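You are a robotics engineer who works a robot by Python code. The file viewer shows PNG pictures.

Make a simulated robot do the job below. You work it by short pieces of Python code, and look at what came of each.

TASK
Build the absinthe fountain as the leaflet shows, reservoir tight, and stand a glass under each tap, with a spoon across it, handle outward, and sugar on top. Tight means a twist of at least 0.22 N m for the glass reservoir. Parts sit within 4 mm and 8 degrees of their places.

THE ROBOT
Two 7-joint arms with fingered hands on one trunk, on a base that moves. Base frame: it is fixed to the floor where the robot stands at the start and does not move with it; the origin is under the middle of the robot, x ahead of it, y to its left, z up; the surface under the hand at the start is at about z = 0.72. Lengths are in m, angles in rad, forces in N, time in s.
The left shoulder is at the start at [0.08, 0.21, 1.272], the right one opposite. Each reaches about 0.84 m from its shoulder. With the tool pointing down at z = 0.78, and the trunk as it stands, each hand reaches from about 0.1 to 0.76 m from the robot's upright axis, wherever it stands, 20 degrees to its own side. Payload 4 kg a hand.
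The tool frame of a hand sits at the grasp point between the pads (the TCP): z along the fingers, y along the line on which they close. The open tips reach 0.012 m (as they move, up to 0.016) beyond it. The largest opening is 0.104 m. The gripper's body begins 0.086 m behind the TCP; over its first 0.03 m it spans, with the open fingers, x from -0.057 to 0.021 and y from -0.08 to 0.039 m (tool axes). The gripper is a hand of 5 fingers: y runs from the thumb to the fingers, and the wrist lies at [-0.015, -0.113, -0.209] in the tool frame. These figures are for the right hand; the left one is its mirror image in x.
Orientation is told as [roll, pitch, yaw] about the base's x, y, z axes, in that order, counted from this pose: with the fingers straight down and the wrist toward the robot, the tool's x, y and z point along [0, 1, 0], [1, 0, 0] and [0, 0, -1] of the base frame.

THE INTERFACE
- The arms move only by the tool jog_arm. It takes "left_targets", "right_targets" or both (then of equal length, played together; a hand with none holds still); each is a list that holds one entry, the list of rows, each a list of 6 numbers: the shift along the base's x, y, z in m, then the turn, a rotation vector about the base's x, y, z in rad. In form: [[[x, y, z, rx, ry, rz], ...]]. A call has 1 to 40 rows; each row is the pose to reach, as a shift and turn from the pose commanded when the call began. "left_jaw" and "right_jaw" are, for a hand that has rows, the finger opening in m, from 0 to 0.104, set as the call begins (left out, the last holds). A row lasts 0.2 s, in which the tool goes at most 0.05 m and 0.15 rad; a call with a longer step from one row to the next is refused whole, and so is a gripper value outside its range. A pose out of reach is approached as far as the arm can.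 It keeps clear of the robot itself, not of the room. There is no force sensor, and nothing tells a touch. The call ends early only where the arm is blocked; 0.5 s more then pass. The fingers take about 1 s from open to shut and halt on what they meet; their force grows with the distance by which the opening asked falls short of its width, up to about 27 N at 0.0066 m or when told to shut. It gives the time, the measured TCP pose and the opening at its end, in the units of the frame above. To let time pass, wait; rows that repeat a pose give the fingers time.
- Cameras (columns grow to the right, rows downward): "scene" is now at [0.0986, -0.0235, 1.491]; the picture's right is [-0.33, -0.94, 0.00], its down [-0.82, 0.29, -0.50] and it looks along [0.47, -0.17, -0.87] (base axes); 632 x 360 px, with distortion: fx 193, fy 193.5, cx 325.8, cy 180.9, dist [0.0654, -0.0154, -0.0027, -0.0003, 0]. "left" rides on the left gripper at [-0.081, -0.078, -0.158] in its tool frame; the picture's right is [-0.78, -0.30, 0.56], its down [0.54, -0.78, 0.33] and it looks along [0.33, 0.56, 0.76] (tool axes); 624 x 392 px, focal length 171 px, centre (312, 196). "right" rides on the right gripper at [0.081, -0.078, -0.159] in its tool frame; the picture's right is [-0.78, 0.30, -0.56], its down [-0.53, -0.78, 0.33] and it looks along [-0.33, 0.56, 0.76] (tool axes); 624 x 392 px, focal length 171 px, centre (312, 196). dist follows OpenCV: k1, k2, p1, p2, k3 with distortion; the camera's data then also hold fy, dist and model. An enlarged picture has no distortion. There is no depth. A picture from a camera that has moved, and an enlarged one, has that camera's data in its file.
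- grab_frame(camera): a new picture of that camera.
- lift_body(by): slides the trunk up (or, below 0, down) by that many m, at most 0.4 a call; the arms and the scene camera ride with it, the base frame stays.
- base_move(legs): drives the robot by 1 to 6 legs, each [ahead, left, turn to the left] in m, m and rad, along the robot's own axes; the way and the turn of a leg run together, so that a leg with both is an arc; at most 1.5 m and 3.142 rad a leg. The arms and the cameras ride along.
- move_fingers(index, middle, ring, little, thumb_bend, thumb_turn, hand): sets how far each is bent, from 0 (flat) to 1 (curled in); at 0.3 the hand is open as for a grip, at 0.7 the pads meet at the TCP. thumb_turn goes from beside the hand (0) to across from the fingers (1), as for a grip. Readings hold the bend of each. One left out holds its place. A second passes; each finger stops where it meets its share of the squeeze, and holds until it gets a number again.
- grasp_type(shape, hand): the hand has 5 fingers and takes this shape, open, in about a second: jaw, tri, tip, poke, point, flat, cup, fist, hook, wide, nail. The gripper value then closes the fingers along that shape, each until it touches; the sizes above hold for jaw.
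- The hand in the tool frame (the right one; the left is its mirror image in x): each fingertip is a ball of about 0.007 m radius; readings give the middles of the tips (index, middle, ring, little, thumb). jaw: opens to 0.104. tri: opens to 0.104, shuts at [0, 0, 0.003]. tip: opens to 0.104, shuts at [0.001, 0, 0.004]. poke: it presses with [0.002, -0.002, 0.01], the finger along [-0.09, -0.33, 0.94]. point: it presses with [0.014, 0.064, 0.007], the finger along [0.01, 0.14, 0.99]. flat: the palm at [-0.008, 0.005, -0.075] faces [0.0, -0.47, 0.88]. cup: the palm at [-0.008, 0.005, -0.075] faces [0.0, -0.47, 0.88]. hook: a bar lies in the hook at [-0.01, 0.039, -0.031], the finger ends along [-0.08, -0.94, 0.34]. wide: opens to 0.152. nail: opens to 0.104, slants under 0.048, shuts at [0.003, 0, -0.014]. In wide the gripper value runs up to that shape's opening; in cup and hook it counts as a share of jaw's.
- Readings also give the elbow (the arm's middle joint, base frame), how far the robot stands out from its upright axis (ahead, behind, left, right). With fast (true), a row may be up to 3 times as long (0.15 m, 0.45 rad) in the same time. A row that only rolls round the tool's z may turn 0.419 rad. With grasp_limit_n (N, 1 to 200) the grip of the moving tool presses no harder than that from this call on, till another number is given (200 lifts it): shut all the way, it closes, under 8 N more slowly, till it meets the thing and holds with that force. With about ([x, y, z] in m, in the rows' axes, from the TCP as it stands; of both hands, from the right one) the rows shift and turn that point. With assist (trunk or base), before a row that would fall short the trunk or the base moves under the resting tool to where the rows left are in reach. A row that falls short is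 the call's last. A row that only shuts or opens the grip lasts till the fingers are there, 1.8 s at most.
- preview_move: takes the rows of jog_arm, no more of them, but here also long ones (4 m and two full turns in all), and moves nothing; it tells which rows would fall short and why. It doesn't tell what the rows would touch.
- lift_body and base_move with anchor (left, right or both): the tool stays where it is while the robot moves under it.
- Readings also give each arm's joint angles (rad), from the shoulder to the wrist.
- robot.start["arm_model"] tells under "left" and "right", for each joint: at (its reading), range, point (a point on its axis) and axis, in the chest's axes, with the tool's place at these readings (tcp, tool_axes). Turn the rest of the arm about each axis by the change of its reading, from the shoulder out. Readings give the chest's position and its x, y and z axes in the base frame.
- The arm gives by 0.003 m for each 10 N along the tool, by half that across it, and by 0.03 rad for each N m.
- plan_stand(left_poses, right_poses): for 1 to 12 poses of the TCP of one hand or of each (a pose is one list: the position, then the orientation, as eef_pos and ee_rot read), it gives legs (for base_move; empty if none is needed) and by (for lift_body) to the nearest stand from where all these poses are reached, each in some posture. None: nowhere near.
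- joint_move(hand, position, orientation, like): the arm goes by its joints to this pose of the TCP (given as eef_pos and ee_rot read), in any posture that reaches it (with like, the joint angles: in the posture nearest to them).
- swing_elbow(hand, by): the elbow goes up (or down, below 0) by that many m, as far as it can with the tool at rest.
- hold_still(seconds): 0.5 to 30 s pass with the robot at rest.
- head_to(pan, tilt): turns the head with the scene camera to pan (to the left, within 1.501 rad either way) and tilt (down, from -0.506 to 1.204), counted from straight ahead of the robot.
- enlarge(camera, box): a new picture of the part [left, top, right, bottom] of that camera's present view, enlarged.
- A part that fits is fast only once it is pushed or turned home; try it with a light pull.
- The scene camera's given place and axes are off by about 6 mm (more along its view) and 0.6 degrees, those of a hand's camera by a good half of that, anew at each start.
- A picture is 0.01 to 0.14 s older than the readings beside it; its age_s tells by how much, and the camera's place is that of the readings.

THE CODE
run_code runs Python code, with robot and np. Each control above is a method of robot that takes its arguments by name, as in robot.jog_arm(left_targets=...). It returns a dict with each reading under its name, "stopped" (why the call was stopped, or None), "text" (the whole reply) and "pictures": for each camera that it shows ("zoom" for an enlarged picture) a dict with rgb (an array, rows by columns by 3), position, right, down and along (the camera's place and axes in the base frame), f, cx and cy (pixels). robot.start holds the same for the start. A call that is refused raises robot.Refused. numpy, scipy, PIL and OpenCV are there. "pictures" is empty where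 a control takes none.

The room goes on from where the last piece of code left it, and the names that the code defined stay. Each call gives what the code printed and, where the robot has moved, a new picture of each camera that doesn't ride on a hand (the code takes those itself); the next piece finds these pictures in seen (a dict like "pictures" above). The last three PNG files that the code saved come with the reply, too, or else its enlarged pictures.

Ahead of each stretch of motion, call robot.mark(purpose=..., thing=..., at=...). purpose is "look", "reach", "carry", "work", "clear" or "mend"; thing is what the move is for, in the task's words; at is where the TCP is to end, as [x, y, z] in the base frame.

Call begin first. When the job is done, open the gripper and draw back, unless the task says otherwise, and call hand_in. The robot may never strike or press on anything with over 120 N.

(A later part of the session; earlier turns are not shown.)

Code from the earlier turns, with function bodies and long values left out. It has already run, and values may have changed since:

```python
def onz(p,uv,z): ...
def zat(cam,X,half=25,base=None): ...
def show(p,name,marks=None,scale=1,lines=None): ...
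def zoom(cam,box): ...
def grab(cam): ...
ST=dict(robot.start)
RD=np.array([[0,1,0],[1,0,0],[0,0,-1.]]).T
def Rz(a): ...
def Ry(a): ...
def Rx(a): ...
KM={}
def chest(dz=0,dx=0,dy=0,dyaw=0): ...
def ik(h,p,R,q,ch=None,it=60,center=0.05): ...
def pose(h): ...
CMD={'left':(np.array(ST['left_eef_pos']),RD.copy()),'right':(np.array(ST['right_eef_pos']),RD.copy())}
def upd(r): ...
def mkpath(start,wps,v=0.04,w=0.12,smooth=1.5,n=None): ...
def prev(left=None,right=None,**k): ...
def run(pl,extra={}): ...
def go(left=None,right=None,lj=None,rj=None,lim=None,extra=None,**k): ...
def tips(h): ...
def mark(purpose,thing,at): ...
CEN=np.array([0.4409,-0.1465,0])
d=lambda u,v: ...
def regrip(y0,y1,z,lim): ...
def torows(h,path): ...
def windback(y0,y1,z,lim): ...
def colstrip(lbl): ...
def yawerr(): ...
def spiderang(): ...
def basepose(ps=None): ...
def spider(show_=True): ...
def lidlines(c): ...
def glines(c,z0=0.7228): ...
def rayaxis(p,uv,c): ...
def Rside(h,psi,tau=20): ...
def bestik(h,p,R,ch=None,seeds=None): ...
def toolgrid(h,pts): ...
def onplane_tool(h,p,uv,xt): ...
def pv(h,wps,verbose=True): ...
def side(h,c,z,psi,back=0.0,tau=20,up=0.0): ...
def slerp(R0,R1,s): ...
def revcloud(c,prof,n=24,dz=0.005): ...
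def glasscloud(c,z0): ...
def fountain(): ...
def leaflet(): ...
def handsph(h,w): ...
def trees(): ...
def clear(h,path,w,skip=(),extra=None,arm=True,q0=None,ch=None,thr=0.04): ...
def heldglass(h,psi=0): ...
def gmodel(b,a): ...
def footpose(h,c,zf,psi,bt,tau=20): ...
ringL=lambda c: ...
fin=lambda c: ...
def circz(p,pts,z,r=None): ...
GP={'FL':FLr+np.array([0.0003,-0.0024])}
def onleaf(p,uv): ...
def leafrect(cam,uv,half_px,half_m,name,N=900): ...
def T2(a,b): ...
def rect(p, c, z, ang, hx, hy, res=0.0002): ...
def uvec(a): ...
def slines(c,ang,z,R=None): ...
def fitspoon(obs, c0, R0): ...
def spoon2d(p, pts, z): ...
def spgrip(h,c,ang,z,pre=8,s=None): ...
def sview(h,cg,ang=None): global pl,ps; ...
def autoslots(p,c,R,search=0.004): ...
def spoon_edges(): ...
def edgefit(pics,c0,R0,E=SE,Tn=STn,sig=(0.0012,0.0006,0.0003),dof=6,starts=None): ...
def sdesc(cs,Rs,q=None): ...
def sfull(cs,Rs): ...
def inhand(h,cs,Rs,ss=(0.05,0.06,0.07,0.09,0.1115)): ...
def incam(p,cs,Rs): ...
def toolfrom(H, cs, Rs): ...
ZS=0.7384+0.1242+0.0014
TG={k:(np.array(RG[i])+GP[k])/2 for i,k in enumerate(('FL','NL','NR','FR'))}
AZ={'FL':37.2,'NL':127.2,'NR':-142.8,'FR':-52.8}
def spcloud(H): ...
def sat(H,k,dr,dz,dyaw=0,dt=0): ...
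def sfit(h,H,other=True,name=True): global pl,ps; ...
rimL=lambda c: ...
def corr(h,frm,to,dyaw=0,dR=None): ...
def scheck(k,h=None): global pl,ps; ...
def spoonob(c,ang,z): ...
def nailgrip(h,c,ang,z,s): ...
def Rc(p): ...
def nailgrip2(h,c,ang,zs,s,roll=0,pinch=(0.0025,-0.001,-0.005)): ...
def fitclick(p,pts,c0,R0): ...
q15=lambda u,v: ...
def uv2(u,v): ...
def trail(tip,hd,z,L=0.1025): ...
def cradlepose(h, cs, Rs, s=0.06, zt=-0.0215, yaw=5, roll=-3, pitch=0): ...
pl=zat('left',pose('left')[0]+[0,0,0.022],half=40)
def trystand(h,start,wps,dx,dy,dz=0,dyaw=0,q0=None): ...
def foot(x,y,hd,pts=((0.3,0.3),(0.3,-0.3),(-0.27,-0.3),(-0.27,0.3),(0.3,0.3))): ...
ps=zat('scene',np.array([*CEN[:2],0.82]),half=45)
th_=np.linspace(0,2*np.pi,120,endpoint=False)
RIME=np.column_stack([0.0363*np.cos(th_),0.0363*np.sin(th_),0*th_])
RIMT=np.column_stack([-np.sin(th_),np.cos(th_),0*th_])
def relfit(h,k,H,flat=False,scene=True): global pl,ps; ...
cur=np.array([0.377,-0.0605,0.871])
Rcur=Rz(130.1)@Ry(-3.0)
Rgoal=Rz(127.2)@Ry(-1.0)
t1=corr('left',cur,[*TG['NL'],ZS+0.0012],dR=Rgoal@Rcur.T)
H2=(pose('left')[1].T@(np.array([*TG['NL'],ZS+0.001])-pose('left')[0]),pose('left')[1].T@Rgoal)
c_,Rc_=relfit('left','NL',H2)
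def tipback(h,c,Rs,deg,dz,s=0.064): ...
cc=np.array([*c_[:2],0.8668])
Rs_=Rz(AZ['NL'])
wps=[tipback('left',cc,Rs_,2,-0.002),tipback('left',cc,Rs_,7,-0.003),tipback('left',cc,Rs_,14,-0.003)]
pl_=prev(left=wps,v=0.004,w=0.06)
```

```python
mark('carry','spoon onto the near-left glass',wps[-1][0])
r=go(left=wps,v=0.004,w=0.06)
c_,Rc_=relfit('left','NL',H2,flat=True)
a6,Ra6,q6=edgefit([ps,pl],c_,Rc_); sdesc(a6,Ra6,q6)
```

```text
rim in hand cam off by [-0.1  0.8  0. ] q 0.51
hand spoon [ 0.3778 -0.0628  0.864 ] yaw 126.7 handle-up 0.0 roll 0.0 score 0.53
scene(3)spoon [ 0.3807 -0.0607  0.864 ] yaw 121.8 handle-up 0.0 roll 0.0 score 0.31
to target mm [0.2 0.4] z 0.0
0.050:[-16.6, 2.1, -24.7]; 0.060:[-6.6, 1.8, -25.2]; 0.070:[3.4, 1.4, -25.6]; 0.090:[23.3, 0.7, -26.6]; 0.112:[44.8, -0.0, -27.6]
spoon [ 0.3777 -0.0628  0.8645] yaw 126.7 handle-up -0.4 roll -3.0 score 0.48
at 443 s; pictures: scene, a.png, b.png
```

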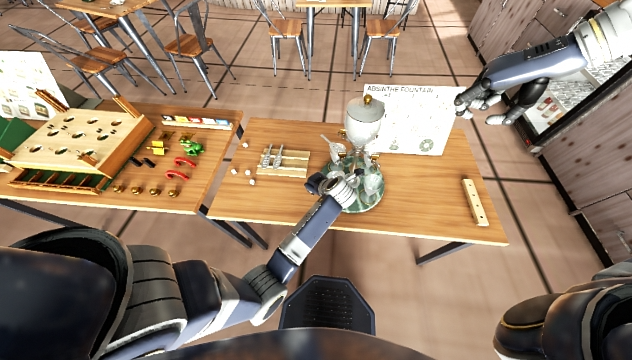

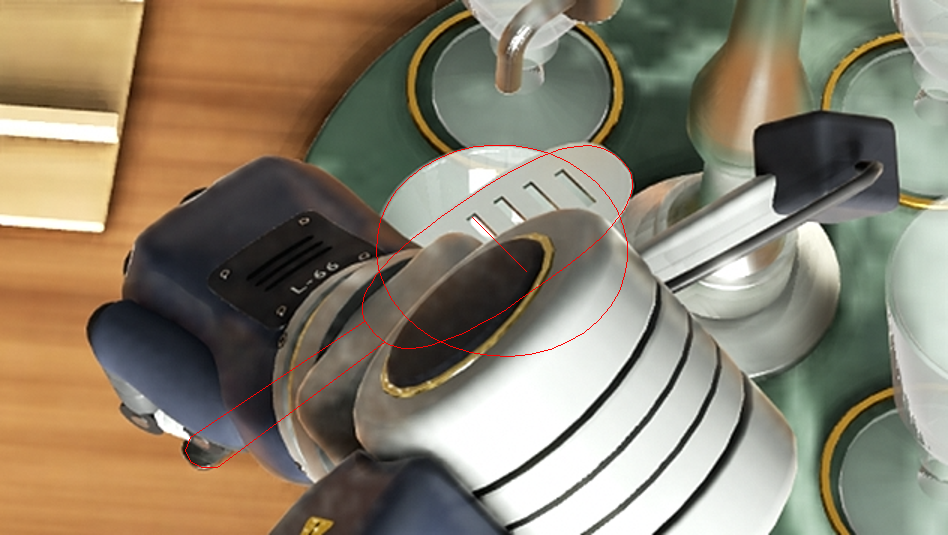

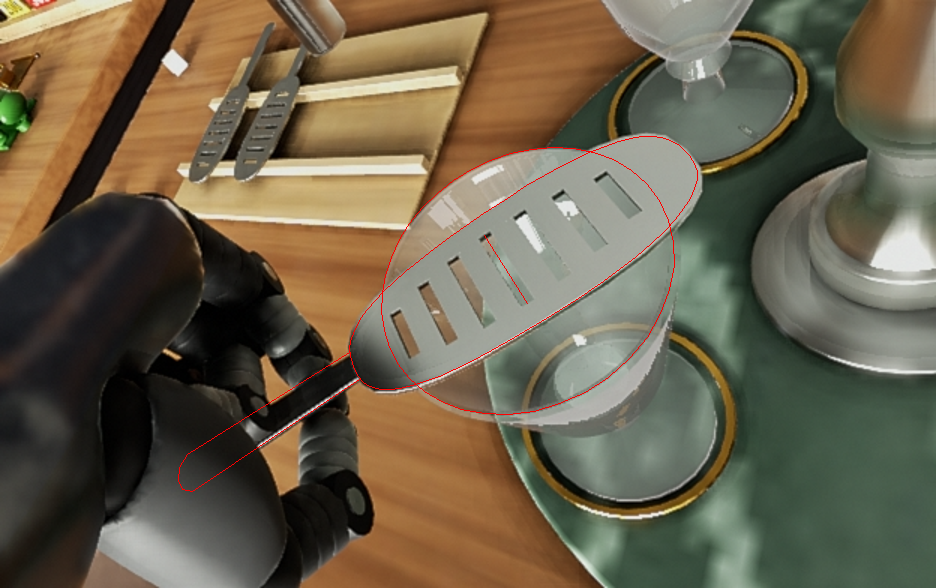

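```python
def rimfit(p,k):
    g0=np.array([*GP[k],0.8626]); best=None
    for dz in (-0.003,-0.0015,0,0.0015,0.003,0.0045):
        g,_,qg=edgefit([p],g0+[0,0,dz],np.eye(3),E=RIME,Tn=RIMT,dof=3,sig=(0.001,0.0005,0.0003),starts=[(0,0,0),(2,0,0),(-2,0,0),(0,2,0),(0,-2,0)])
        if best is None or qg>best[1]: best=(g,qg)
    return best[0]-g0,best[1]
def relfit(h,k,H,flat=False,scene=True):
    global ps,pl
    pt,Rt=pose(h); c0=pt+Rt@H[0]; R0=Rt@H[1]
    if flat: c0=np.array([*TG[k],ZS]); R0=Rz(AZ[k])
    pl=zat(h,c0+R0@np.array([0.012,0,0]),half=80); ps=zat('scene',c0+R0@np.array([0.01,0,0]),half=20)
    dg,qg=rimfit(pl,k)
    print('rim in hand cam off by',np.round(dg*1000,1),'q %.2f'%qg)
    pl=dict(pl); pl['position']=np.array(pl['position'])-dg
    a,Ra,qa=edgefit([pl],c0,R0); print('hand ',end=''); sdesc(a,Ra,qa)
    c_,Rc_=a,Ra
    if flat:
        c_,Rc_,qa=edgefit([pl],np.array([*a[:2],ZS]),R0,dof=3); print('hand flat ',end=''); sdesc(c_,Rc_,qa)
    if scene:
        b,Rb,qb=edgefit([ps],c_,Rc_,dof=3); print('scene(3)',end=''); sdesc(b,Rb,qb)
        if not flat and qb>0.5:
            c_,Rc_,qc=edgefit([ps,pl],a,Ra); print('both ',end=''); sdesc(c_,Rc_,qc)
        show(ps,'a.png',scale=1.5,lines=slines(c_,0,c_[2],Rc_)+rimL(GP[k]))
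    show(pl,'b.png',scale=1.5,lines=slines(c_,0,c_[2],Rc_)+rimL(GP[k]))
    print('to target mm',np.round((c_[:2]-TG[k])*1000,1),'z',round((c_[2]-ZS)*1000,1)); inhand(h,a+dg,Ra)
    return c_,Rc_
c_,Rc_=relfit('left','NL',H2,flat=True,scene=False)
z=zoom('left',[290,205,360,250]); show(z,'c.png',scale=1.5)
```

```text
rim in hand cam off by [-0.2  0.8  0. ] q 0.54
hand spoon [ 0.377  -0.0633  0.8655] yaw 126.4 handle-up -0.5 roll -1.4 score 0.67
hand flat spoon [ 0.3778 -0.0628  0.864 ] yaw 126.7 handle-up 0.0 roll 0.0 score 0.55
to target mm [0.2 0.3] z 0.0
0.050:[-16.6, 1.5, -25.8]; 0.060:[-6.6, 1.2, -26.2]; 0.070:[3.3, 0.9, -26.5]; 0.090:[23.3, 0.3, -27.3]; 0.112:[44.8, -0.3, -28.1]
at 443 s; pictures: b.png, c.png
```

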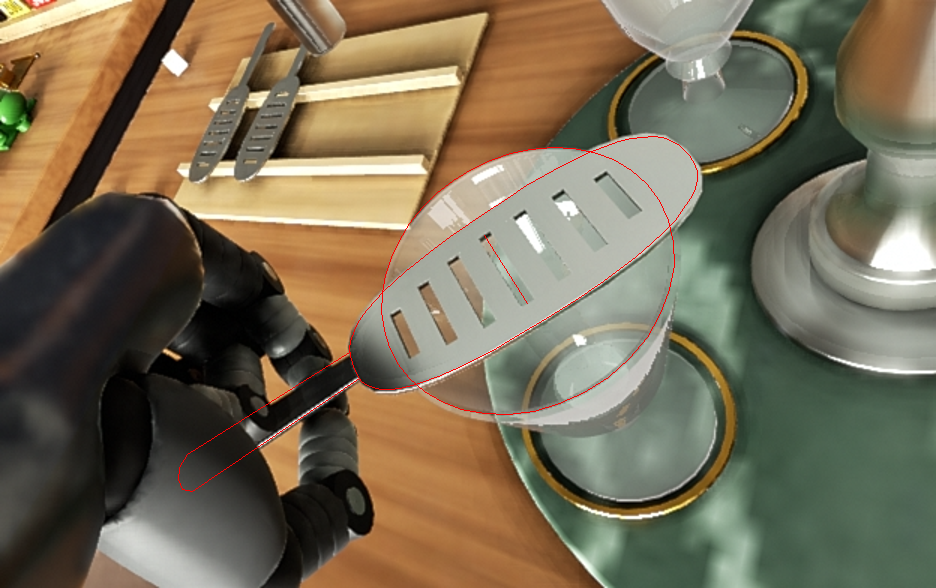

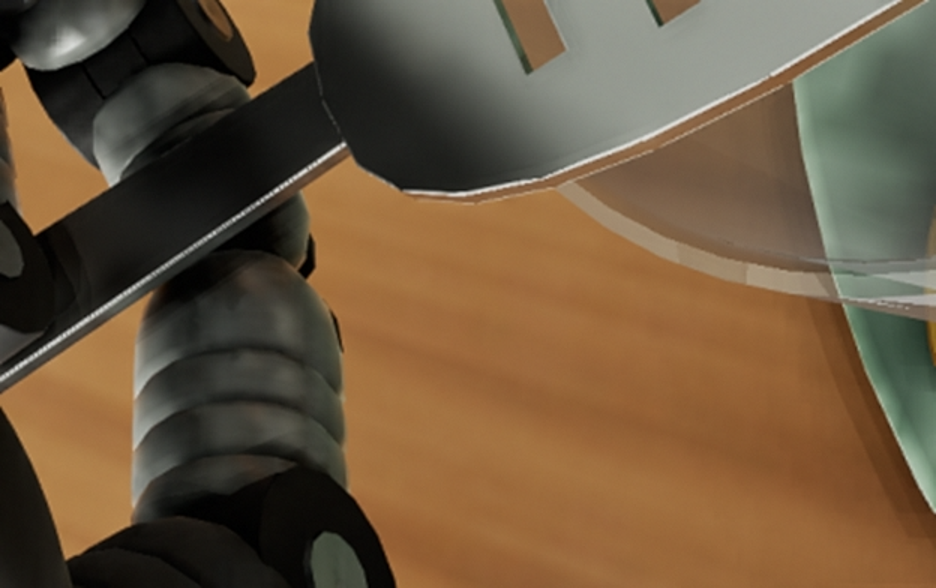

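```python
p0,R0_=CMD['left']
mark('clear','spoon on the near-left glass',p0+np.array([0,0,0.04]))
t1=tipback('left',np.array([*TG['NL'],ZS]),Rz(AZ['NL']),3,0.002,s=0.06)
r=go(left=[t1],v=0.01,w=0.1,smooth=0.2)
p1,R1=CMD['left']
r=run({'left':[(p1+np.array([0,0,dz]),R1) for dz in (0.0015,0.004,0.012,0.025,0.036,0.04)]},{'left_jaw':0.025})
c_,Rc_=relfit('left','NL',H2,flat=True)
```

```text
rim in hand cam off by [-2.  -2.4  3. ] q 0.59
hand spoon [ 0.3939 -0.0541  0.8547] yaw 135.7 handle-up 1.0 roll 59.1 score 0.23
hand flat spoon [ 0.3958 -0.0494  0.864 ] yaw 126.7 handle-up 0.0 roll 0.0 score 0.17
scene(3)spoon [ 0.4011 -0.0487  0.864 ] yaw 125.1 handle-up 0.0 roll 0.0 score 0.19
to target mm [18.2 13.8] z 0.0
0.050:[-21.7, 5.9, 24.1]; 0.060:[-11.9, 4.0, 23.9]; 0.070:[-2.1, 2.1, 23.6]; 0.090:[17.5, -1.8, 23.2]; 0.112:[38.6, -5.9, 22.7]
at 445 s; pictures: scene, a.png, b.png
```

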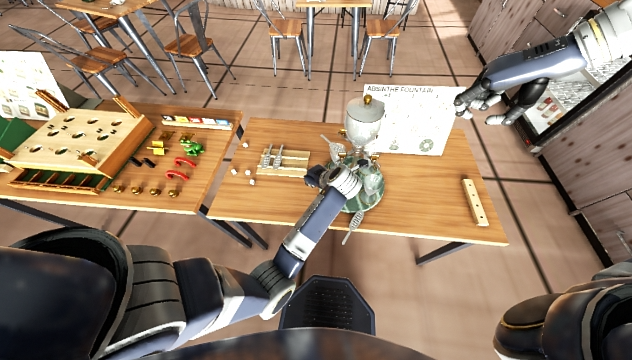

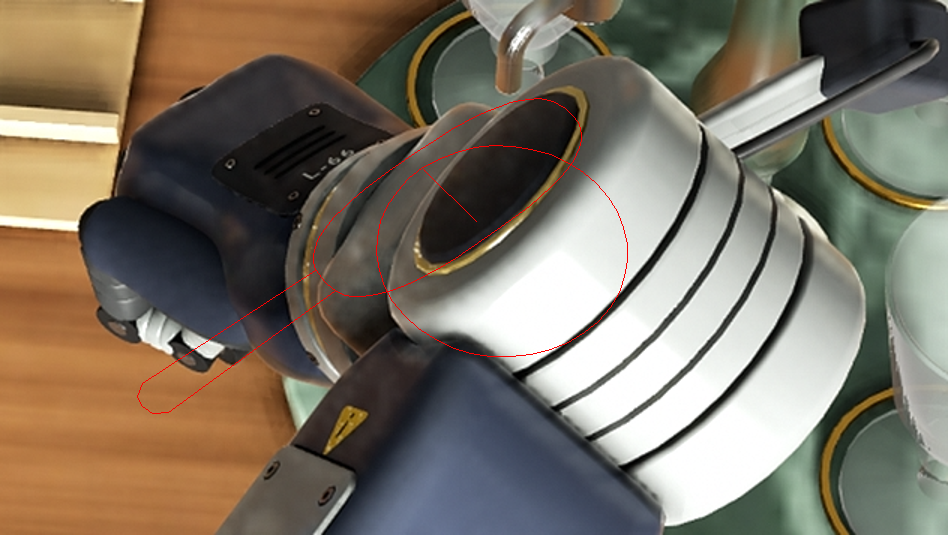

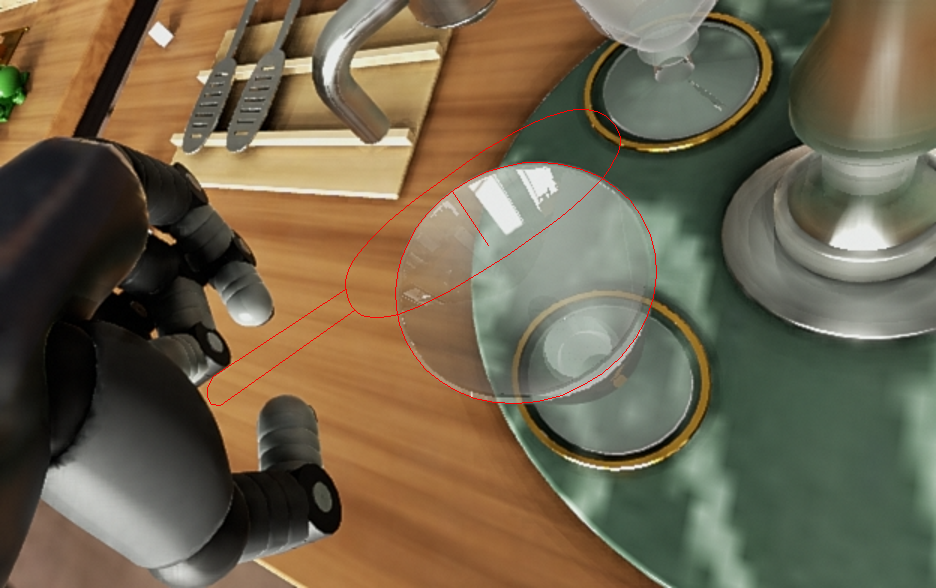

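```python
p=grab('scene')
z1=zoom('scene',[310,200,400,252]); show(z1,'a.png',scale=1.5)
z2=zat('scene',np.array([*CEN[:2],0.82]),half=45); show(z2,'b.png',scale=2,lines=sum([rimL(GP[k]) for k in GP],[]))
pl=grab('left'); show(pl,'c.png',scale=2)
print(ST['left_bend'],ST['left_fingertips'],ST['left_width'])
```

```text
[0.71, 0.93, 0.95, 0.96, 0.5, 1.0] [[-0.0016, 0.0193, -0.0145], [0.009, -0.0046, -0.0472], [0.0257, -0.0069, -0.0551], [0.0367, -0.0092, -0.0624], [-0.0022, -0.02, -0.0151]] 0.0249
at 445 s; pictures: a.png, b.png, c.png
```

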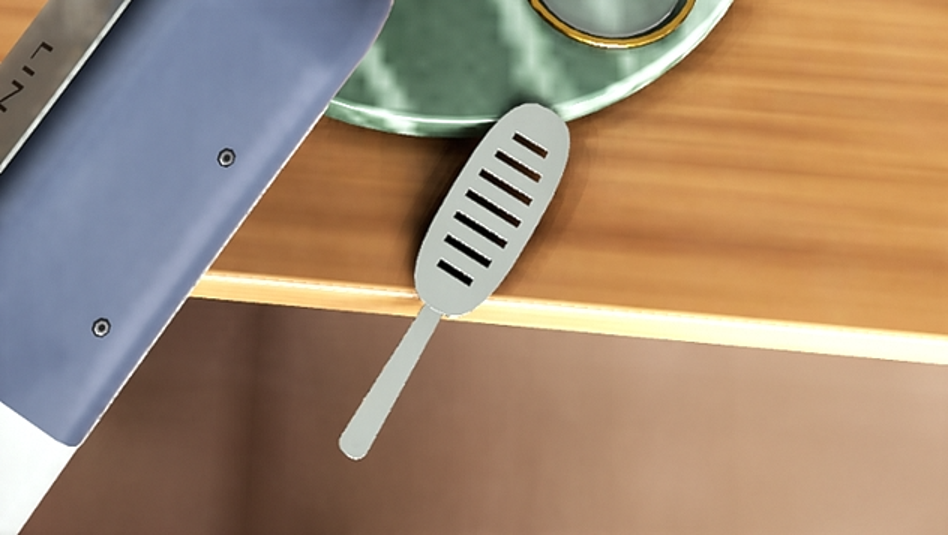

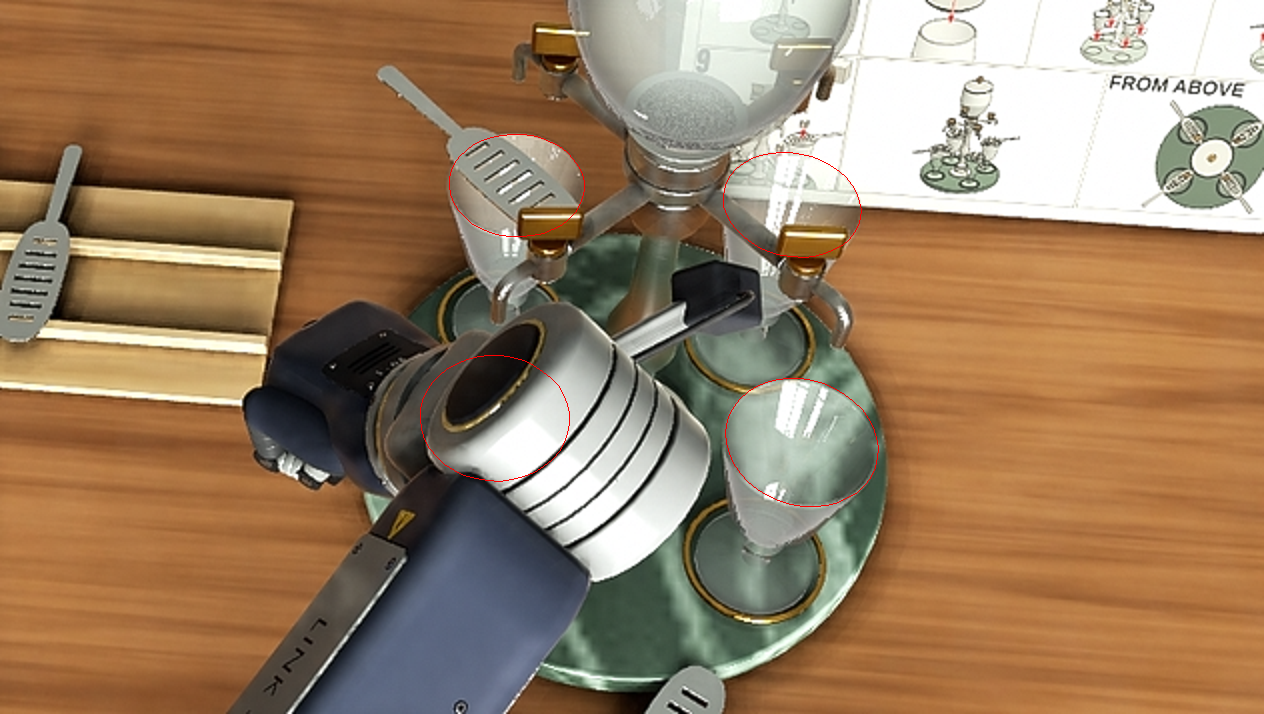

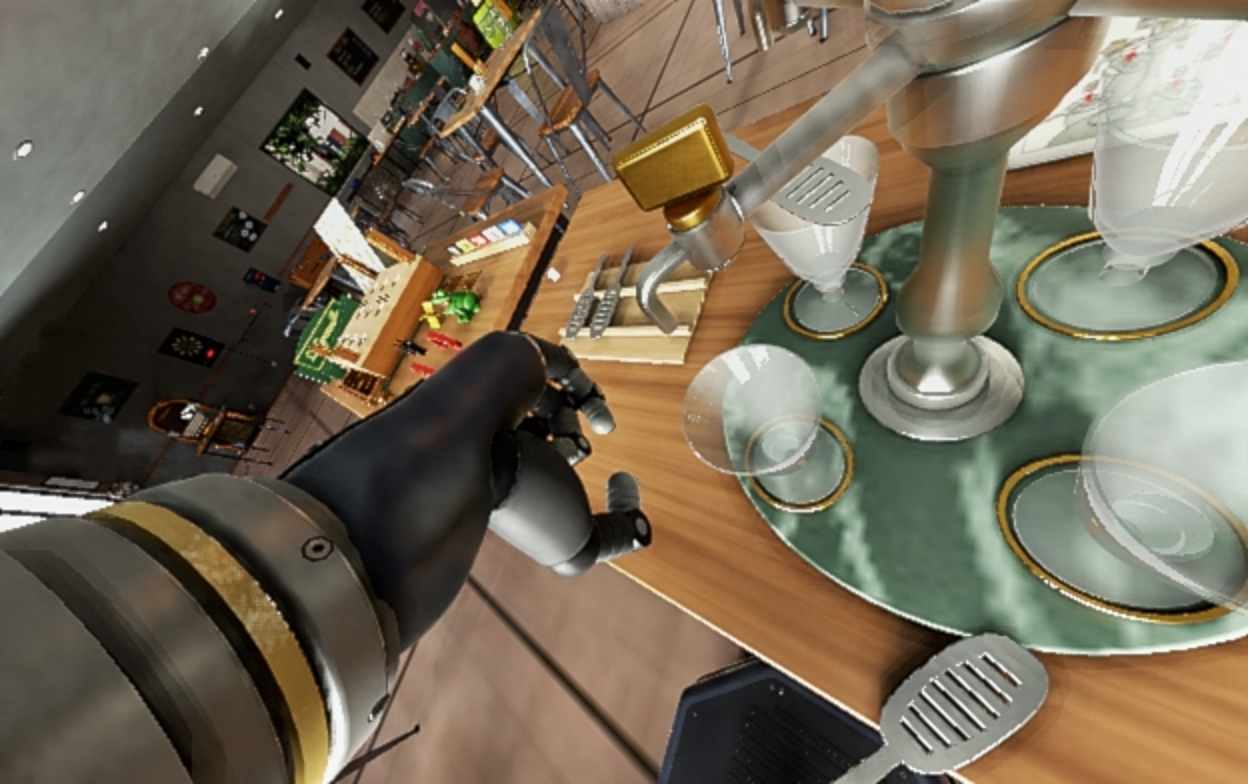

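```python
tipp=onz(z1,d(540,104),0.742); sh=onz(z1,d(432,312),0.724); endp=onz(z1,d(350,459),0.712)
print(tipp,sh,endp,np.linalg.norm(tipp-sh),np.linalg.norm(sh-endp))
ang=np.degrees(np.arctan2(*(sh-tipp)[1::-1])); c0=(tipp+sh)/2; R0=Rz(ang)@Ry(11)
ps=zat('scene',c0+R0@np.array([0.03,0,0]),half=24); pl=zat('left',c0,half=60); pr=zat('right',c0+R0@np.array([0.03,0,0]),half=40)
b,Rb,qb=edgefit([ps],c0,R0); sdesc(b,Rb,qb)
b2,Rb2,qb=edgefit([ps,pl],b,Rb); sdesc(b2,Rb2,qb)
b3,Rb3,qb=edgefit([ps,pr],b,Rb); sdesc(b3,Rb3,qb)
show(ps,'a.png',scale=1.5,lines=sfull(b,Rb)); show(pl,'b.png',scale=1.5,lines=sfull(b,Rb)); show(pr,'c.png',scale=1.5,lines=sfull(b,Rb))
for s_ in (-0.047,0,0.016,0.0465,0.08,0.1115):
    X=b+Rb@np.array([s_,0,0]); print(s_,np.round(X,4),'u %.4f'%(X[0]*0.991-X[1]*0.136),'r %.4f'%np.linalg.norm(X[:2]-CEN[:2]))
```

```text
[ 0.2939 -0.1712  0.742 ] [ 0.2164 -0.1206  0.724 ] [ 0.1647 -0.0846  0.712 ] 0.09435871767975874 0.0640928293692825
spoon [ 0.2523 -0.1471  0.7382] yaw 143.9 handle-up -9.1 roll -4.0 score 0.97
spoon [ 0.2551 -0.1485  0.7309] yaw 143.8 handle-up -10.2 roll -3.9 score 0.68
spoon [ 0.2546 -0.1486  0.7306] yaw 143.6 handle-up -11.5 roll -7.8 score 0.87
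-0.047 [ 0.2898 -0.1744  0.7457] u 0.3109 r 0.1536
0 [ 0.2523 -0.1471  0.7382] u 0.2700 r 0.1886
0.016 [ 0.2395 -0.1378  0.7357] u 0.2561 r 0.2015
0.0465 [ 0.2152 -0.1201  0.7308] u 0.2296 r 0.2272
0.08 [ 0.1885 -0.1006  0.7255] u 0.2004 r 0.2566
0.1115 [ 0.1633 -0.0823  0.7205] u 0.1730 r 0.2849
at 445 s; pictures: a.png, b.png, c.png
```

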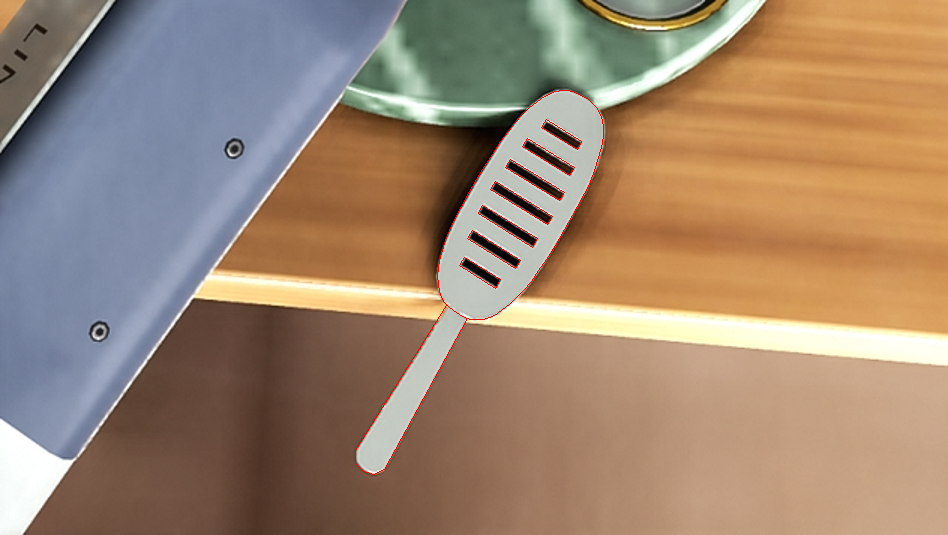

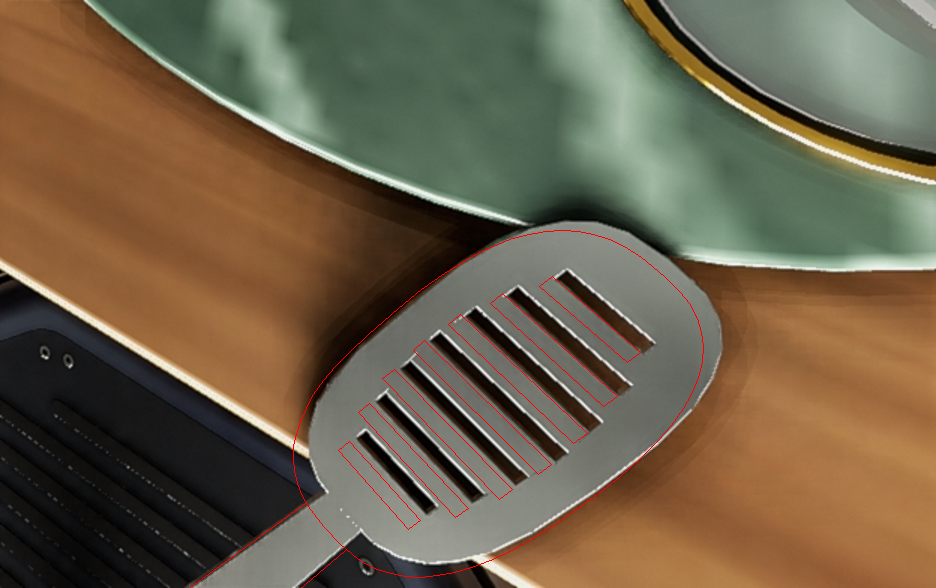

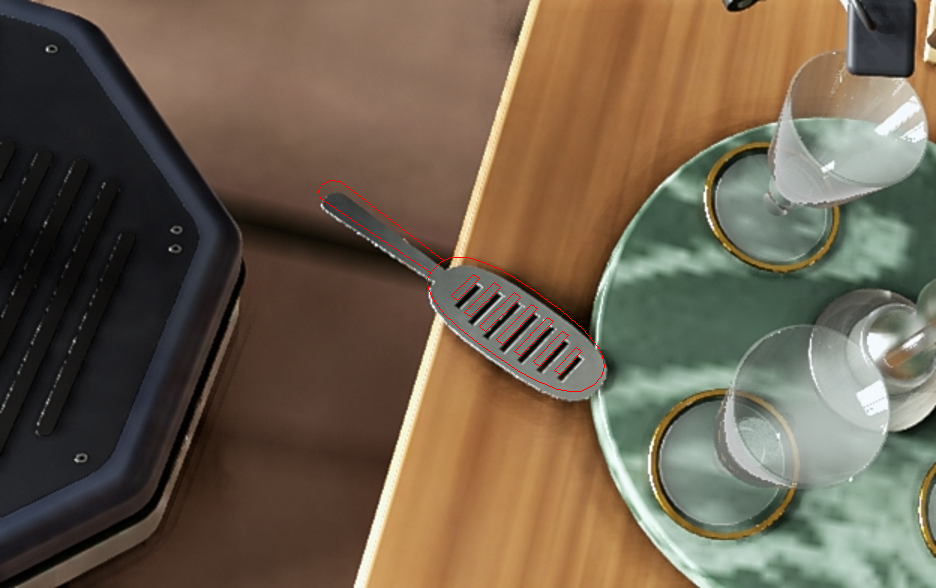

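```python
S2c=np.array([0.255,-0.1485,0.7307]); S2R=Rz(143.8)@Ry(10.5)@Rx(-5)
sdesc(S2c,S2R,0)
def flatgrip(cs,Rs,phi,s=0.085,up=False,pin=(0,0,0.003)):
    # approach comes from the direction (handle + phi); thumb on top unless up
    z=-(Rz(phi)@np.array([1.,0,0])); y=np.array([0,0,1. if up else -1.]); x=np.cross(y,z)
    R=Rs@np.column_stack([x,y,z])
    return (cs+Rs@np.array([s,0,-0.0007])-R@np.array(pin),R)
rng=np.random.default_rng(0); lim_=KM['right']['lim']
seeds=[rng.uniform(lim_[:,0]*0.8+lim_[:,1]*0.2,lim_[:,0]*0.2+lim_[:,1]*0.8) for _ in range(14)]
NRc=np.array([*TG['NR'],ZS]); NRR=Rz(AZ['NR'])
for phi in (45,60,75,90):
  for dx,dy in ((0,0),(0.1,0),(0.1,-0.15)):
    ch=chest(0,dx,dy); res=[]
    for q0 in seeds:
        q,e,m,J=ik('right',*flatgrip(S2c,S2R,phi),q0,ch,it=80)
        if e>1e-3: continue
        q1=q.copy(); mm=m; em=0
        for p_,R_ in mkpath(flatgrip(S2c,S2R,phi),[flatgrip(NRc,NRR,phi)],v=0.05,w=0.25):
            q,e,m2,J2=ik('right',p_,R_,q,ch,it=25); mm=min(mm,m2); em=max(em,e)
        res.append((em>2e-3,-mm,np.round(q1,1),np.round(J[3],2),np.round(q,1),np.round(J2[3],2),em))
    res.sort(key=lambda t:(t[0],t[1]))
    if res: t=res[0]; print(phi,dx,dy,'fail' if t[0] else 'ok','m %.2f'%-t[1],t[2],t[3],'->',t[4],t[5])
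    else: print(phi,dx,dy,'none')
```

```text
spoon [ 0.255  -0.1485  0.7307] yaw 143.8 handle-up -10.5 roll -4.9 score 0.00
45 0 0 ok m 0.21 [ 1.1 -0.7 -0.3  1.   1.8 -0.8  0.3] [-0.16 -0.03  1.05] -> [ 0.7  0.5 -0.4  1.   1.1 -1.8  1.2] [-0.02 -0.33  0.99]
45 0.1 0 ok m 0.08 [ 1.  -0.8  0.   1.  -1.4  1.1 -2.9] [-0.08 -0.02  1.07] -> [-1.5 -0.7  1.4  1.3 -1.5  1.5 -1.8] [-0.04 -0.42  1.04]
45 0.1 -0.15 ok m 0.53 [ 0.5 -0.3 -1.7  0.7 -1.9 -1.1 -0.9] [-0.08 -0.33  0.99] -> [-1.3 -0.4  1.1  1.6 -1.8  1.3 -1.6] [-0.05 -0.49  1.  ]
60 0 0 ok m 0.23 [ 0.8 -0.6 -0.3  1.1 -1.5  0.7 -2.7] [-0.2  -0.09  1.03] -> [ 0.8  0.8 -1.1  0.7 -1.6  1.7 -2.1] [ 0.02 -0.41  1.05]
60 0.1 0 ok m 0.05 [ 0.7 -0.7 -0.   1.1 -1.5  1.  -2.8] [-0.12 -0.07  1.06] -> [-1.8 -0.8  1.5  1.2 -1.4  1.6 -2. ] [ 0.01 -0.45  1.06]
60 0.1 -0.15 ok m 0.11 [ 1.1 -0.9 -0.1  0.9  1.6 -1.  -0.1] [-0.06 -0.15  1.09] -> [ 0.2  0.1  0.   1.5  0.9 -1.9  1.3] [ 0.02 -0.38  0.97]
75 0 0 ok m 0.23 [ 0.4 -0.4 -0.2  1.2 -1.6  0.8 -2.5] [-0.21 -0.15  1.01] -> [ 0.6  1.  -1.2  0.4 -1.4  1.8 -2.3] [ 0.09 -0.4   1.09]
75 0.1 0 ok m 0.02 [ 0.7 -0.6  0.   1.2  1.4 -1.1  0.4] [-0.11 -0.08  1.04] -> [ 1.1  0.8 -1.5  1.   1.6 -1.8  1. ] [ 0.07 -0.44  1.06]
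75 0.1 -0.15 ok m 0.05 [ 0.9 -0.8 -0.2  1.   1.5 -0.9  0.1] [-0.1  -0.18  1.08] -> [ 0.4  0.3 -0.4  1.3  0.9 -2.   1.2] [ 0.06 -0.42  0.98]
90 0 0 fail m 0.00 [-1.8 -0.6  0.5  1.2  0.7  0.4  2.8] [-0.08 -0.42  1.04] -> [-1.9 -1.2  0.8  1.1 -0.4  1.   3. ] [-0.06 -0.51  1.16]
90 0.1 0 ok m 0.04 [ 0.6 -0.5  0.   1.2  1.2 -1.2  0.5] [-0.12 -0.11  1.02] -> [ 0.8  0.9 -1.6  0.8  1.7 -1.8  0.8] [ 0.13 -0.44  1.09]
90 0.1 -0.15 ok m 0.11 [ 0.3 -0.6 -0.5  1.2 -1.5  0.6 -2.7] [-0.16 -0.3   1.03] -> [ 0.7  0.7 -1.4  1.1 -1.6  1.7 -2. ] [ 0.12 -0.53  1.03]
at 445 s; pictures: none, as the robot has not moved
```

```python
def bestfree(h,P,ch,seeds,elb=0.2):
    sg=1 if h=='left' else -1; res=[]
    for q0 in seeds:
        q,e,m,J=ik(h,*P,q0,ch,it=50)
        if e>1e-3: continue
        el=ch[1].T@(J[3]-ch[0])
        if sg*el[1]<elb and el[0]<0.18: continue
        res.append((m,q,J))
    res.sort(key=lambda t:-t[0]); return res
import itertools,time
sd=[np.array(s_) for s_ in ([0.3,0.3,-0.5,1.4,1.5,-1.2,0.5],[0.3,0.3,-0.5,1.4,-1.5,1.2,-2.3],[-0.5,0,0.5,1.4,1.5,-1,0.5],[-0.5,0,0.5,1.4,-1.5,1.2,-2.3],[0.8,0.8,-1.2,1.2,1.6,-1.6,0.8])]
t0=time.time()
for phi in (30,45,60,75):
    out=[]
    for dx,dy,dz in itertools.product((-0.05,0.05,0.15),(0.1,0,-0.1,-0.2),(0,-0.15)):
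        ch=chest(dz,dx,dy)
        A=bestfree('right',flatgrip(S2c,S2R,phi),ch,sd); B=bestfree('right',flatgrip(NRc,NRR,phi),ch,sd)
        out.append((dx,dy,dz,round(A[0][0],2) if A else -1,round(B[0][0],2) if B else -1))
    print(phi,'both:',sorted(out,key=lambda t:-min(t[3],t[4]))[:4],'\n   pick',sorted(out,key=lambda t:-t[3])[:3],'\n   place',sorted(out,key=lambda t:-t[4])[:3])
print(time.time()-t0)
```

```text
30 both: [(-0.05, 0.1, 0, -1, np.float64(0.54)), (-0.05, 0.1, -0.15, -1, np.float64(0.47)), (-0.05, 0, 0, -1, np.float64(0.66)), (-0.05, 0, -0.15, -1, np.float64(0.59))] 
   pick [(-0.05, 0.1, 0, -1, np.float64(0.54)), (-0.05, 0.1, -0.15, -1, np.float64(0.47)), (-0.05, 0, 0, -1, np.float64(0.66))] 
   place [(-0.05, -0.2, 0, -1, np.float64(0.93)), (0.05, -0.2, 0, -1, np.float64(0.79)), (-0.05, -0.1, 0, -1, np.float64(0.77))]
45 both: [(-0.05, 0, -0.15, np.float64(0.59), np.float64(0.48)), (-0.05, 0.1, -0.15, np.float64(0.54), np.float64(0.33)), (-0.05, 0.1, 0, -1, np.float64(0.2)), (-0.05, 0, 0, -1, np.float64(0.52))] 
   pick [(-0.05, 0, -0.15, np.float64(0.59), np.float64(0.48)), (-0.05, 0.1, -0.15, np.float64(0.54), np.float64(0.33)), (-0.05, 0.1, 0, -1, np.float64(0.2))] 
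   place [(-0.05, -0.2, 0, -1, np.float64(0.82)), (-0.05, -0.2, -0.15, -1, np.float64(0.73)), (0.15, -0.2, 0, -1, np.float64(0.69))]
60 both: [(0.05, -0.2, -0.15, np.float64(0.75), np.float64(0.63)), (-0.05, -0.2, -0.15, np.float64(1.09), np.float64(0.6)), (-0.05, -0.1, -0.15, np.float64(0.86), np.float64(0.49)), (-0.05, 0, -0.15, np.float64(0.61), np.float64(0.35))] 
   pick [(-0.05, -0.2, -0.15, np.float64(1.09), np.float64(0.6)), (-0.05, -0.1, -0.15, np.float64(0.86), np.float64(0.49)), (0.05, -0.2, -0.15, np.float64(0.75), np.float64(0.63))] 
   place [(-0.05, -0.2, 0, -1, np.float64(0.66)), (0.05, -0.2, 0, -1, np.float64(0.64)), (0.05, -0.2, -0.15, np.float64(0.75), np.float64(0.63))]
75 both: [(0.15, -0.2, 0, np.float64(0.66), np.float64(0.6)), (0.05, -0.2, 0, np.float64(0.56), np.float64(0.55)), (0.05, -0.2, -0.15, np.float64(0.89), np.float64(0.55)), (0.05, -0.1, -0.15, np.float64(0.58), np.float64(0.46))] 
   pick [(-0.05, 0.1, 0, np.float64(0.92), -1), (0.05, -0.2, -0.15, np.float64(0.89), np.float64(0.55)), (-0.05, 0, 0, np.float64(0.88), -1)] 
   place [(0.15, -0.2, -0.15, -1, np.float64(0.62)), (0.15, -0.2, 0, np.float64(0.66), np.float64(0.6)), (0.05, -0.2, 0, np.float64(0.56), np.float64(0.55))]
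38.23769283294678
at 445 s; pictures: none, as the robot has not moved
```

```python
NLc=np.array([*TG['NL'],ZS]); NLR=Rz(AZ['NL'])
for phi in (70,80,90):
    for dz in (0,-0.08,-0.15):
        ch=chest(dz); A=bestfree('right',flatgrip(S2c,S2R,phi,s=0.08),ch,sd); B=bestfree('right',flatgrip(NLc,NLR,phi,s=0.08),ch,sd)
        f=lambda A:'none' if not A else 'm %.2f %s el %s'%(A[0][0],np.round(A[0][1],1),np.round(A[0][2][3],2))
        print(phi,dz,f(A),'|',f(B))
G=flatgrip(S2c,S2R,80,s=0.08); print(np.round(G[0],4),np.round(G[1],2))
pre=(G[0]-0.04*G[1][:,2],G[1])
Rmid=Rz(35)@np.column_stack([[0,0,1.],[0,-1.,0],[1.,0,0]])@Ry(-35)
print(np.round(Rmid,2))
w_=[([0.24,-0.33,1.02],Rmid),(pre[0]+np.array([-0.005,-0.04,0.10]),slerp(Rmid,G[1],0.8)),pre]
pl_=prev(right=w_,v=0.045,w=0.14)
```

```text
70 0 none | none
70 -0.08 m 0.58 [-0.2 -0.6 -0.1  1.5 -1.4  0.3 -2.2] el [-0.27 -0.24  0.95] | none
70 -0.15 m 0.48 [-0.3 -0.7 -0.   1.8 -1.9  0.3 -1.5] el [-0.29 -0.27  0.9 ] | none
80 0 m 0.78 [-0.1 -0.4  0.   1.2  1.8 -0.6  0.7] el [-0.22 -0.22  1.  ] | none
80 -0.08 m 0.61 [-0.4 -0.5  0.1  1.5  1.6 -0.5  1.2] el [-0.25 -0.27  0.94] | none
80 -0.15 m 0.52 [-0.4 -0.6  0.1  1.8  1.2 -0.5  1.6] el [-0.27 -0.28  0.89] | none
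90 0 m 0.83 [-0.4 -0.3  0.2  1.2  1.6 -0.7  0.8] el [-0.2  -0.25  0.99] | m 0.25 [-0.3 -0.1 -0.3  1.6  0.3 -0.6  2.8] el [-0.12 -0.24  0.97]
90 -0.08 m 0.67 [-0.5 -0.5  0.3  1.5  1.4 -0.7  1.2] el [-0.24 -0.27  0.93] | m 0.15 [ 0.4 -0.  -1.   1.8  0.2 -0.9  2.9] el [-0.11 -0.23  0.89]
90 -0.15 m 0.59 [-0.4 -0.6  0.3  1.8  1.2 -0.8  1.5] el [-0.26 -0.27  0.88] | m 0.04 [-0.3  0.1 -0.3  2.   0.2 -1.1  3. ] el [-0.08 -0.23  0.82]
[ 0.1895 -0.1042  0.7151] [[ 0.68  0.2   0.7 ]
 [-0.71 -0.04  0.7 ]
 [ 0.16 -0.98  0.12]]
[[ 0.47  0.57  0.67]
 [ 0.33 -0.82  0.47]
 [ 0.82  0.   -0.57]]
29 rows: every row is in reach
right fingertips at the last pose, as now bent (base frame): [[0.157, -0.143, 0.69], [0.121, -0.158, 0.707], [0.104, -0.152, 0.707], [0.092, -0.149, 0.705], [0.148, -0.143, 0.727]]
at 445 s; pictures: scene
```

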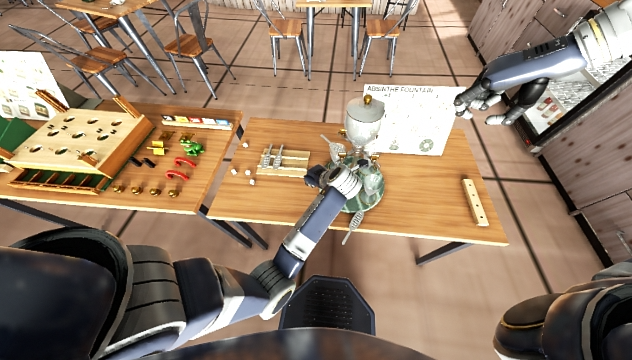

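```python
for phi,k in ((90,'NL'),(100,'NL'),(60,'NR'),(70,'NR')):
    G=flatgrip(S2c,S2R,phi,s=0.08); pre=(G[0]-0.04*G[1][:,2],G[1])
    T=flatgrip(np.array([*TG[k],ZS]),Rz(AZ[k]),phi,s=0.08)
    w_=[([0.24,-0.33,1.02],Rmid),(pre[0]+np.array([-0.005,-0.04,0.10]),slerp(Rmid,G[1],0.8)),pre,G,(G[0]+[0,0,0.16],G[1]),(T[0]+[0,0,0.02],T[1]),T]
    print(phi,k,end=' '); r_=robot.preview_move(right_targets=[torows('right',[(np.array(a_,float),b_) for a_,b_ in w_])]); print(r_['text'].split('fingertips')[0][:500])
    q=np.array(ST['right_joint angles']); out=[]
    path=mkpath(CMD['right'],w_,v=0.04,w=0.14); ig=np.argmin([np.linalg.norm(p_-G[0]) for p_,_ in path])
    for i,(p_,R_) in enumerate(path):
        q,e,m,J=ik('right',p_,R_,q,chest(),it=25)
        if i in (ig,len(path)-1): print('   ',np.round(q,2),'e %.4f m %.2f'%(e,m),np.round(J[3],2))
```

```text
90 NL every row is in reach
right 
    [ 0.37 -0.33 -0.06  1.17  1.28 -1.    0.8 ] e 0.0000 m 0.82 [-0.19 -0.17  0.99]
    [ 1.15 -0.49 -1.2   1.58  0.35 -0.79  2.04] e 0.0000 m 0.66 [-0.15 -0.09  1.01]
100 NL every row is in reach
right 
    [ 0.2  -0.23  0.05  1.15  1.19 -1.1   0.83] e 0.0000 m 0.90 [-0.17 -0.2   0.98]
    [ 0.04 -0.02 -0.48  1.55  0.6  -0.77  2.34] e 0.0000 m 0.67 [-0.11 -0.23  0.97]
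60 NR every row is in reach
right 
    [ 0.82 -0.58 -0.26  1.14  1.62 -0.8   0.51] e 0.0000 m 0.57 [-0.2  -0.08  1.03]
    [ 0.76  0.76 -0.96  0.73  1.45 -1.72  1.08] e 0.0000 m 0.28 [ 0.02 -0.39  1.04]
70 NR every row is in reach
right 
    [ 0.67 -0.5  -0.2   1.16  1.49 -0.86  0.62] e 0.0000 m 0.65 [-0.2  -0.11  1.02]
    [ 0.63  0.91 -1.12  0.5   1.61 -1.75  0.91] e 0.0000 m 0.25 [ 0.07 -0.4   1.08]
at 445 s; pictures: scene
```

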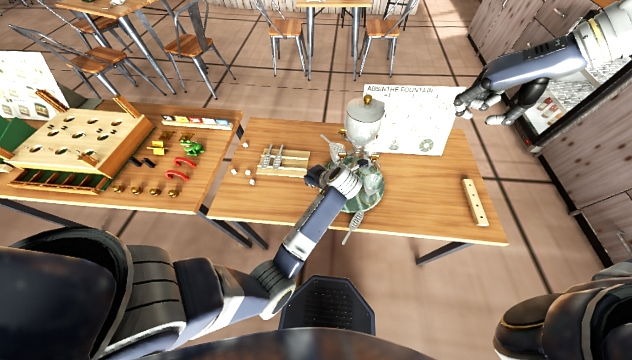

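```python
PHI=75
G=flatgrip(S2c,S2R,PHI,s=0.08); pre=(G[0]-0.035*G[1][:,2],G[1])
T=flatgrip(NRc,NRR,PHI,s=0.08)
wr=[([0.23,-0.33,1.02],Rmid),(pre[0]+np.array([-0.015,-0.05,0.09]),slerp(Rmid,G[1],0.8)),(pre[0]-0.02*G[1][:,2],G[1]),pre]
r_=robot.preview_move(right_targets=[torows('right',[(np.array(a_,float),b_) for a_,b_ in wr+[G,(G[0]+[0,0,0.16],G[1]),(T[0]+[0,0,0.02],T[1]),T]])]); print(r_['text'][:200])
p1,R1=CMD['left']
wl=[(p1+np.array([*(0.05*uvec(127)),0.01]),Rz(25)@RD),([0.32,0.20,0.90],Rz(-60)@RD)]
pl_=prev(left=wl,right=wr,v=0.045,w=0.14)
q_=clear('left',pl_['left'],0.025,thr=0.06); q_=clear('right',pl_['right'],0.035,thr=0.06,skip=())
for p_,R_ in pl_['right'][::3]: print(np.round(p_,3),'u %.3f'%(p_[0]*0.991-p_[1]*0.136))
```

```text
every row is in reach
right fingertips at the last pose, as now bent (base frame): [[0.301, -0.272, 0.844], [0.304, -0.307, 0.867], [0.292, -0.321, 0.87], [0.284, -0.331, 0.871], [0.302, -0.274, 0.882
29 rows: every row is in reach
left fingertips at the last pose, as now bent (base frame): [[0.327, 0.181, 0.915], [0.325, 0.208, 0.948], [0.337, 0.218, 0.956], [0.346, 0.226, 0.963], [0.307, 0.216, 0.916]]
right fingertips at the last pose, as now bent (base frame): [[0.157, -0.136, 0.69], [0.12, -0.149, 0.707], [0.104, -0.141, 0.706], [0.092, -0.137, 0.705], [0.148, -0.136, 0.727]]
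left 29 rows: {'fountain': (48, 'mcp', 0), 'gC': (24, 'tip', 0)}
right 29 rows: {'table': (-66, 'palm', 28)}
[ 0.261 -0.315  1.218] u 0.302
[ 0.256 -0.318  1.181] u 0.297
[ 0.25  -0.321  1.143] u 0.291
[ 0.244 -0.324  1.105] u 0.285
[ 0.237 -0.326  1.067] u 0.280
[ 0.231 -0.329  1.029] u 0.274
[ 0.209 -0.29   0.963] u 0.246
[ 0.181 -0.238  0.889] u 0.212
[ 0.153 -0.186  0.814] u 0.177
[ 0.155 -0.135  0.714] u 0.172
at 445 s; pictures: scene
```

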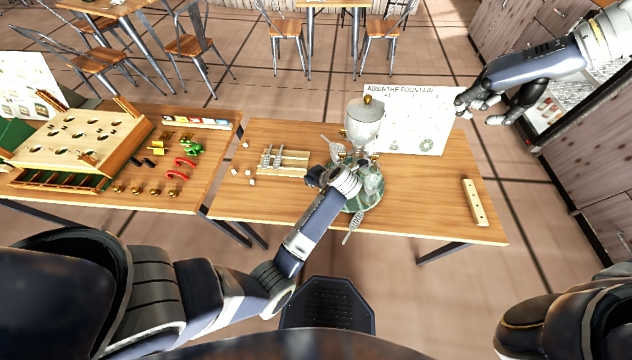

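```python
mark('mend','thrown spoon at the table edge',G[0])
r=upd(robot.grasp_type(shape='tri',hand='right'))
r=go(left=wl,right=wr,rj=0.032,v=0.045,w=0.14)
print(ST['right_eef_pos'],np.round(CMD['right'][0],4),ST['right_elbow'],ST['right_joint angles'],ST['right_fingertips'],ST['right_width'])
ps=zat('scene',S2c+S2R@np.array([0.06,0,0]),half=28); pr=zat('right',G[0],half=70); pl=zat('left',S2c+S2R@np.array([0.06,0,0]),half=34)
mk=list(tips('right'))
show(ps,'a.png',scale=1.5,lines=sfull(S2c,S2R),marks=mk); show(pr,'b.png',scale=1.5,lines=sfull(S2c,S2R),marks=mk); show(pl,'c.png',scale=1.5,lines=sfull(S2c,S2R),marks=mk)
```

```text
[0.1609, -0.1242, 0.7107] [ 0.1627 -0.1262  0.7105] [-0.0726, -0.0551, 1.0214] [1.55, -0.546, -0.232, 1.155, 0.792, -1.353, 0.426] [[0.009, 0.0234, 0.0049], [-0.0091, 0.0227, 0.0045], [-0.0247, -0.0073, -0.0559], [-0.0367, -0.0076, -0.0611], [-0.0005, -0.024, 0.0032]] 0.0334
at 453 s; pictures: scene, a.png, b.png, c.png
```

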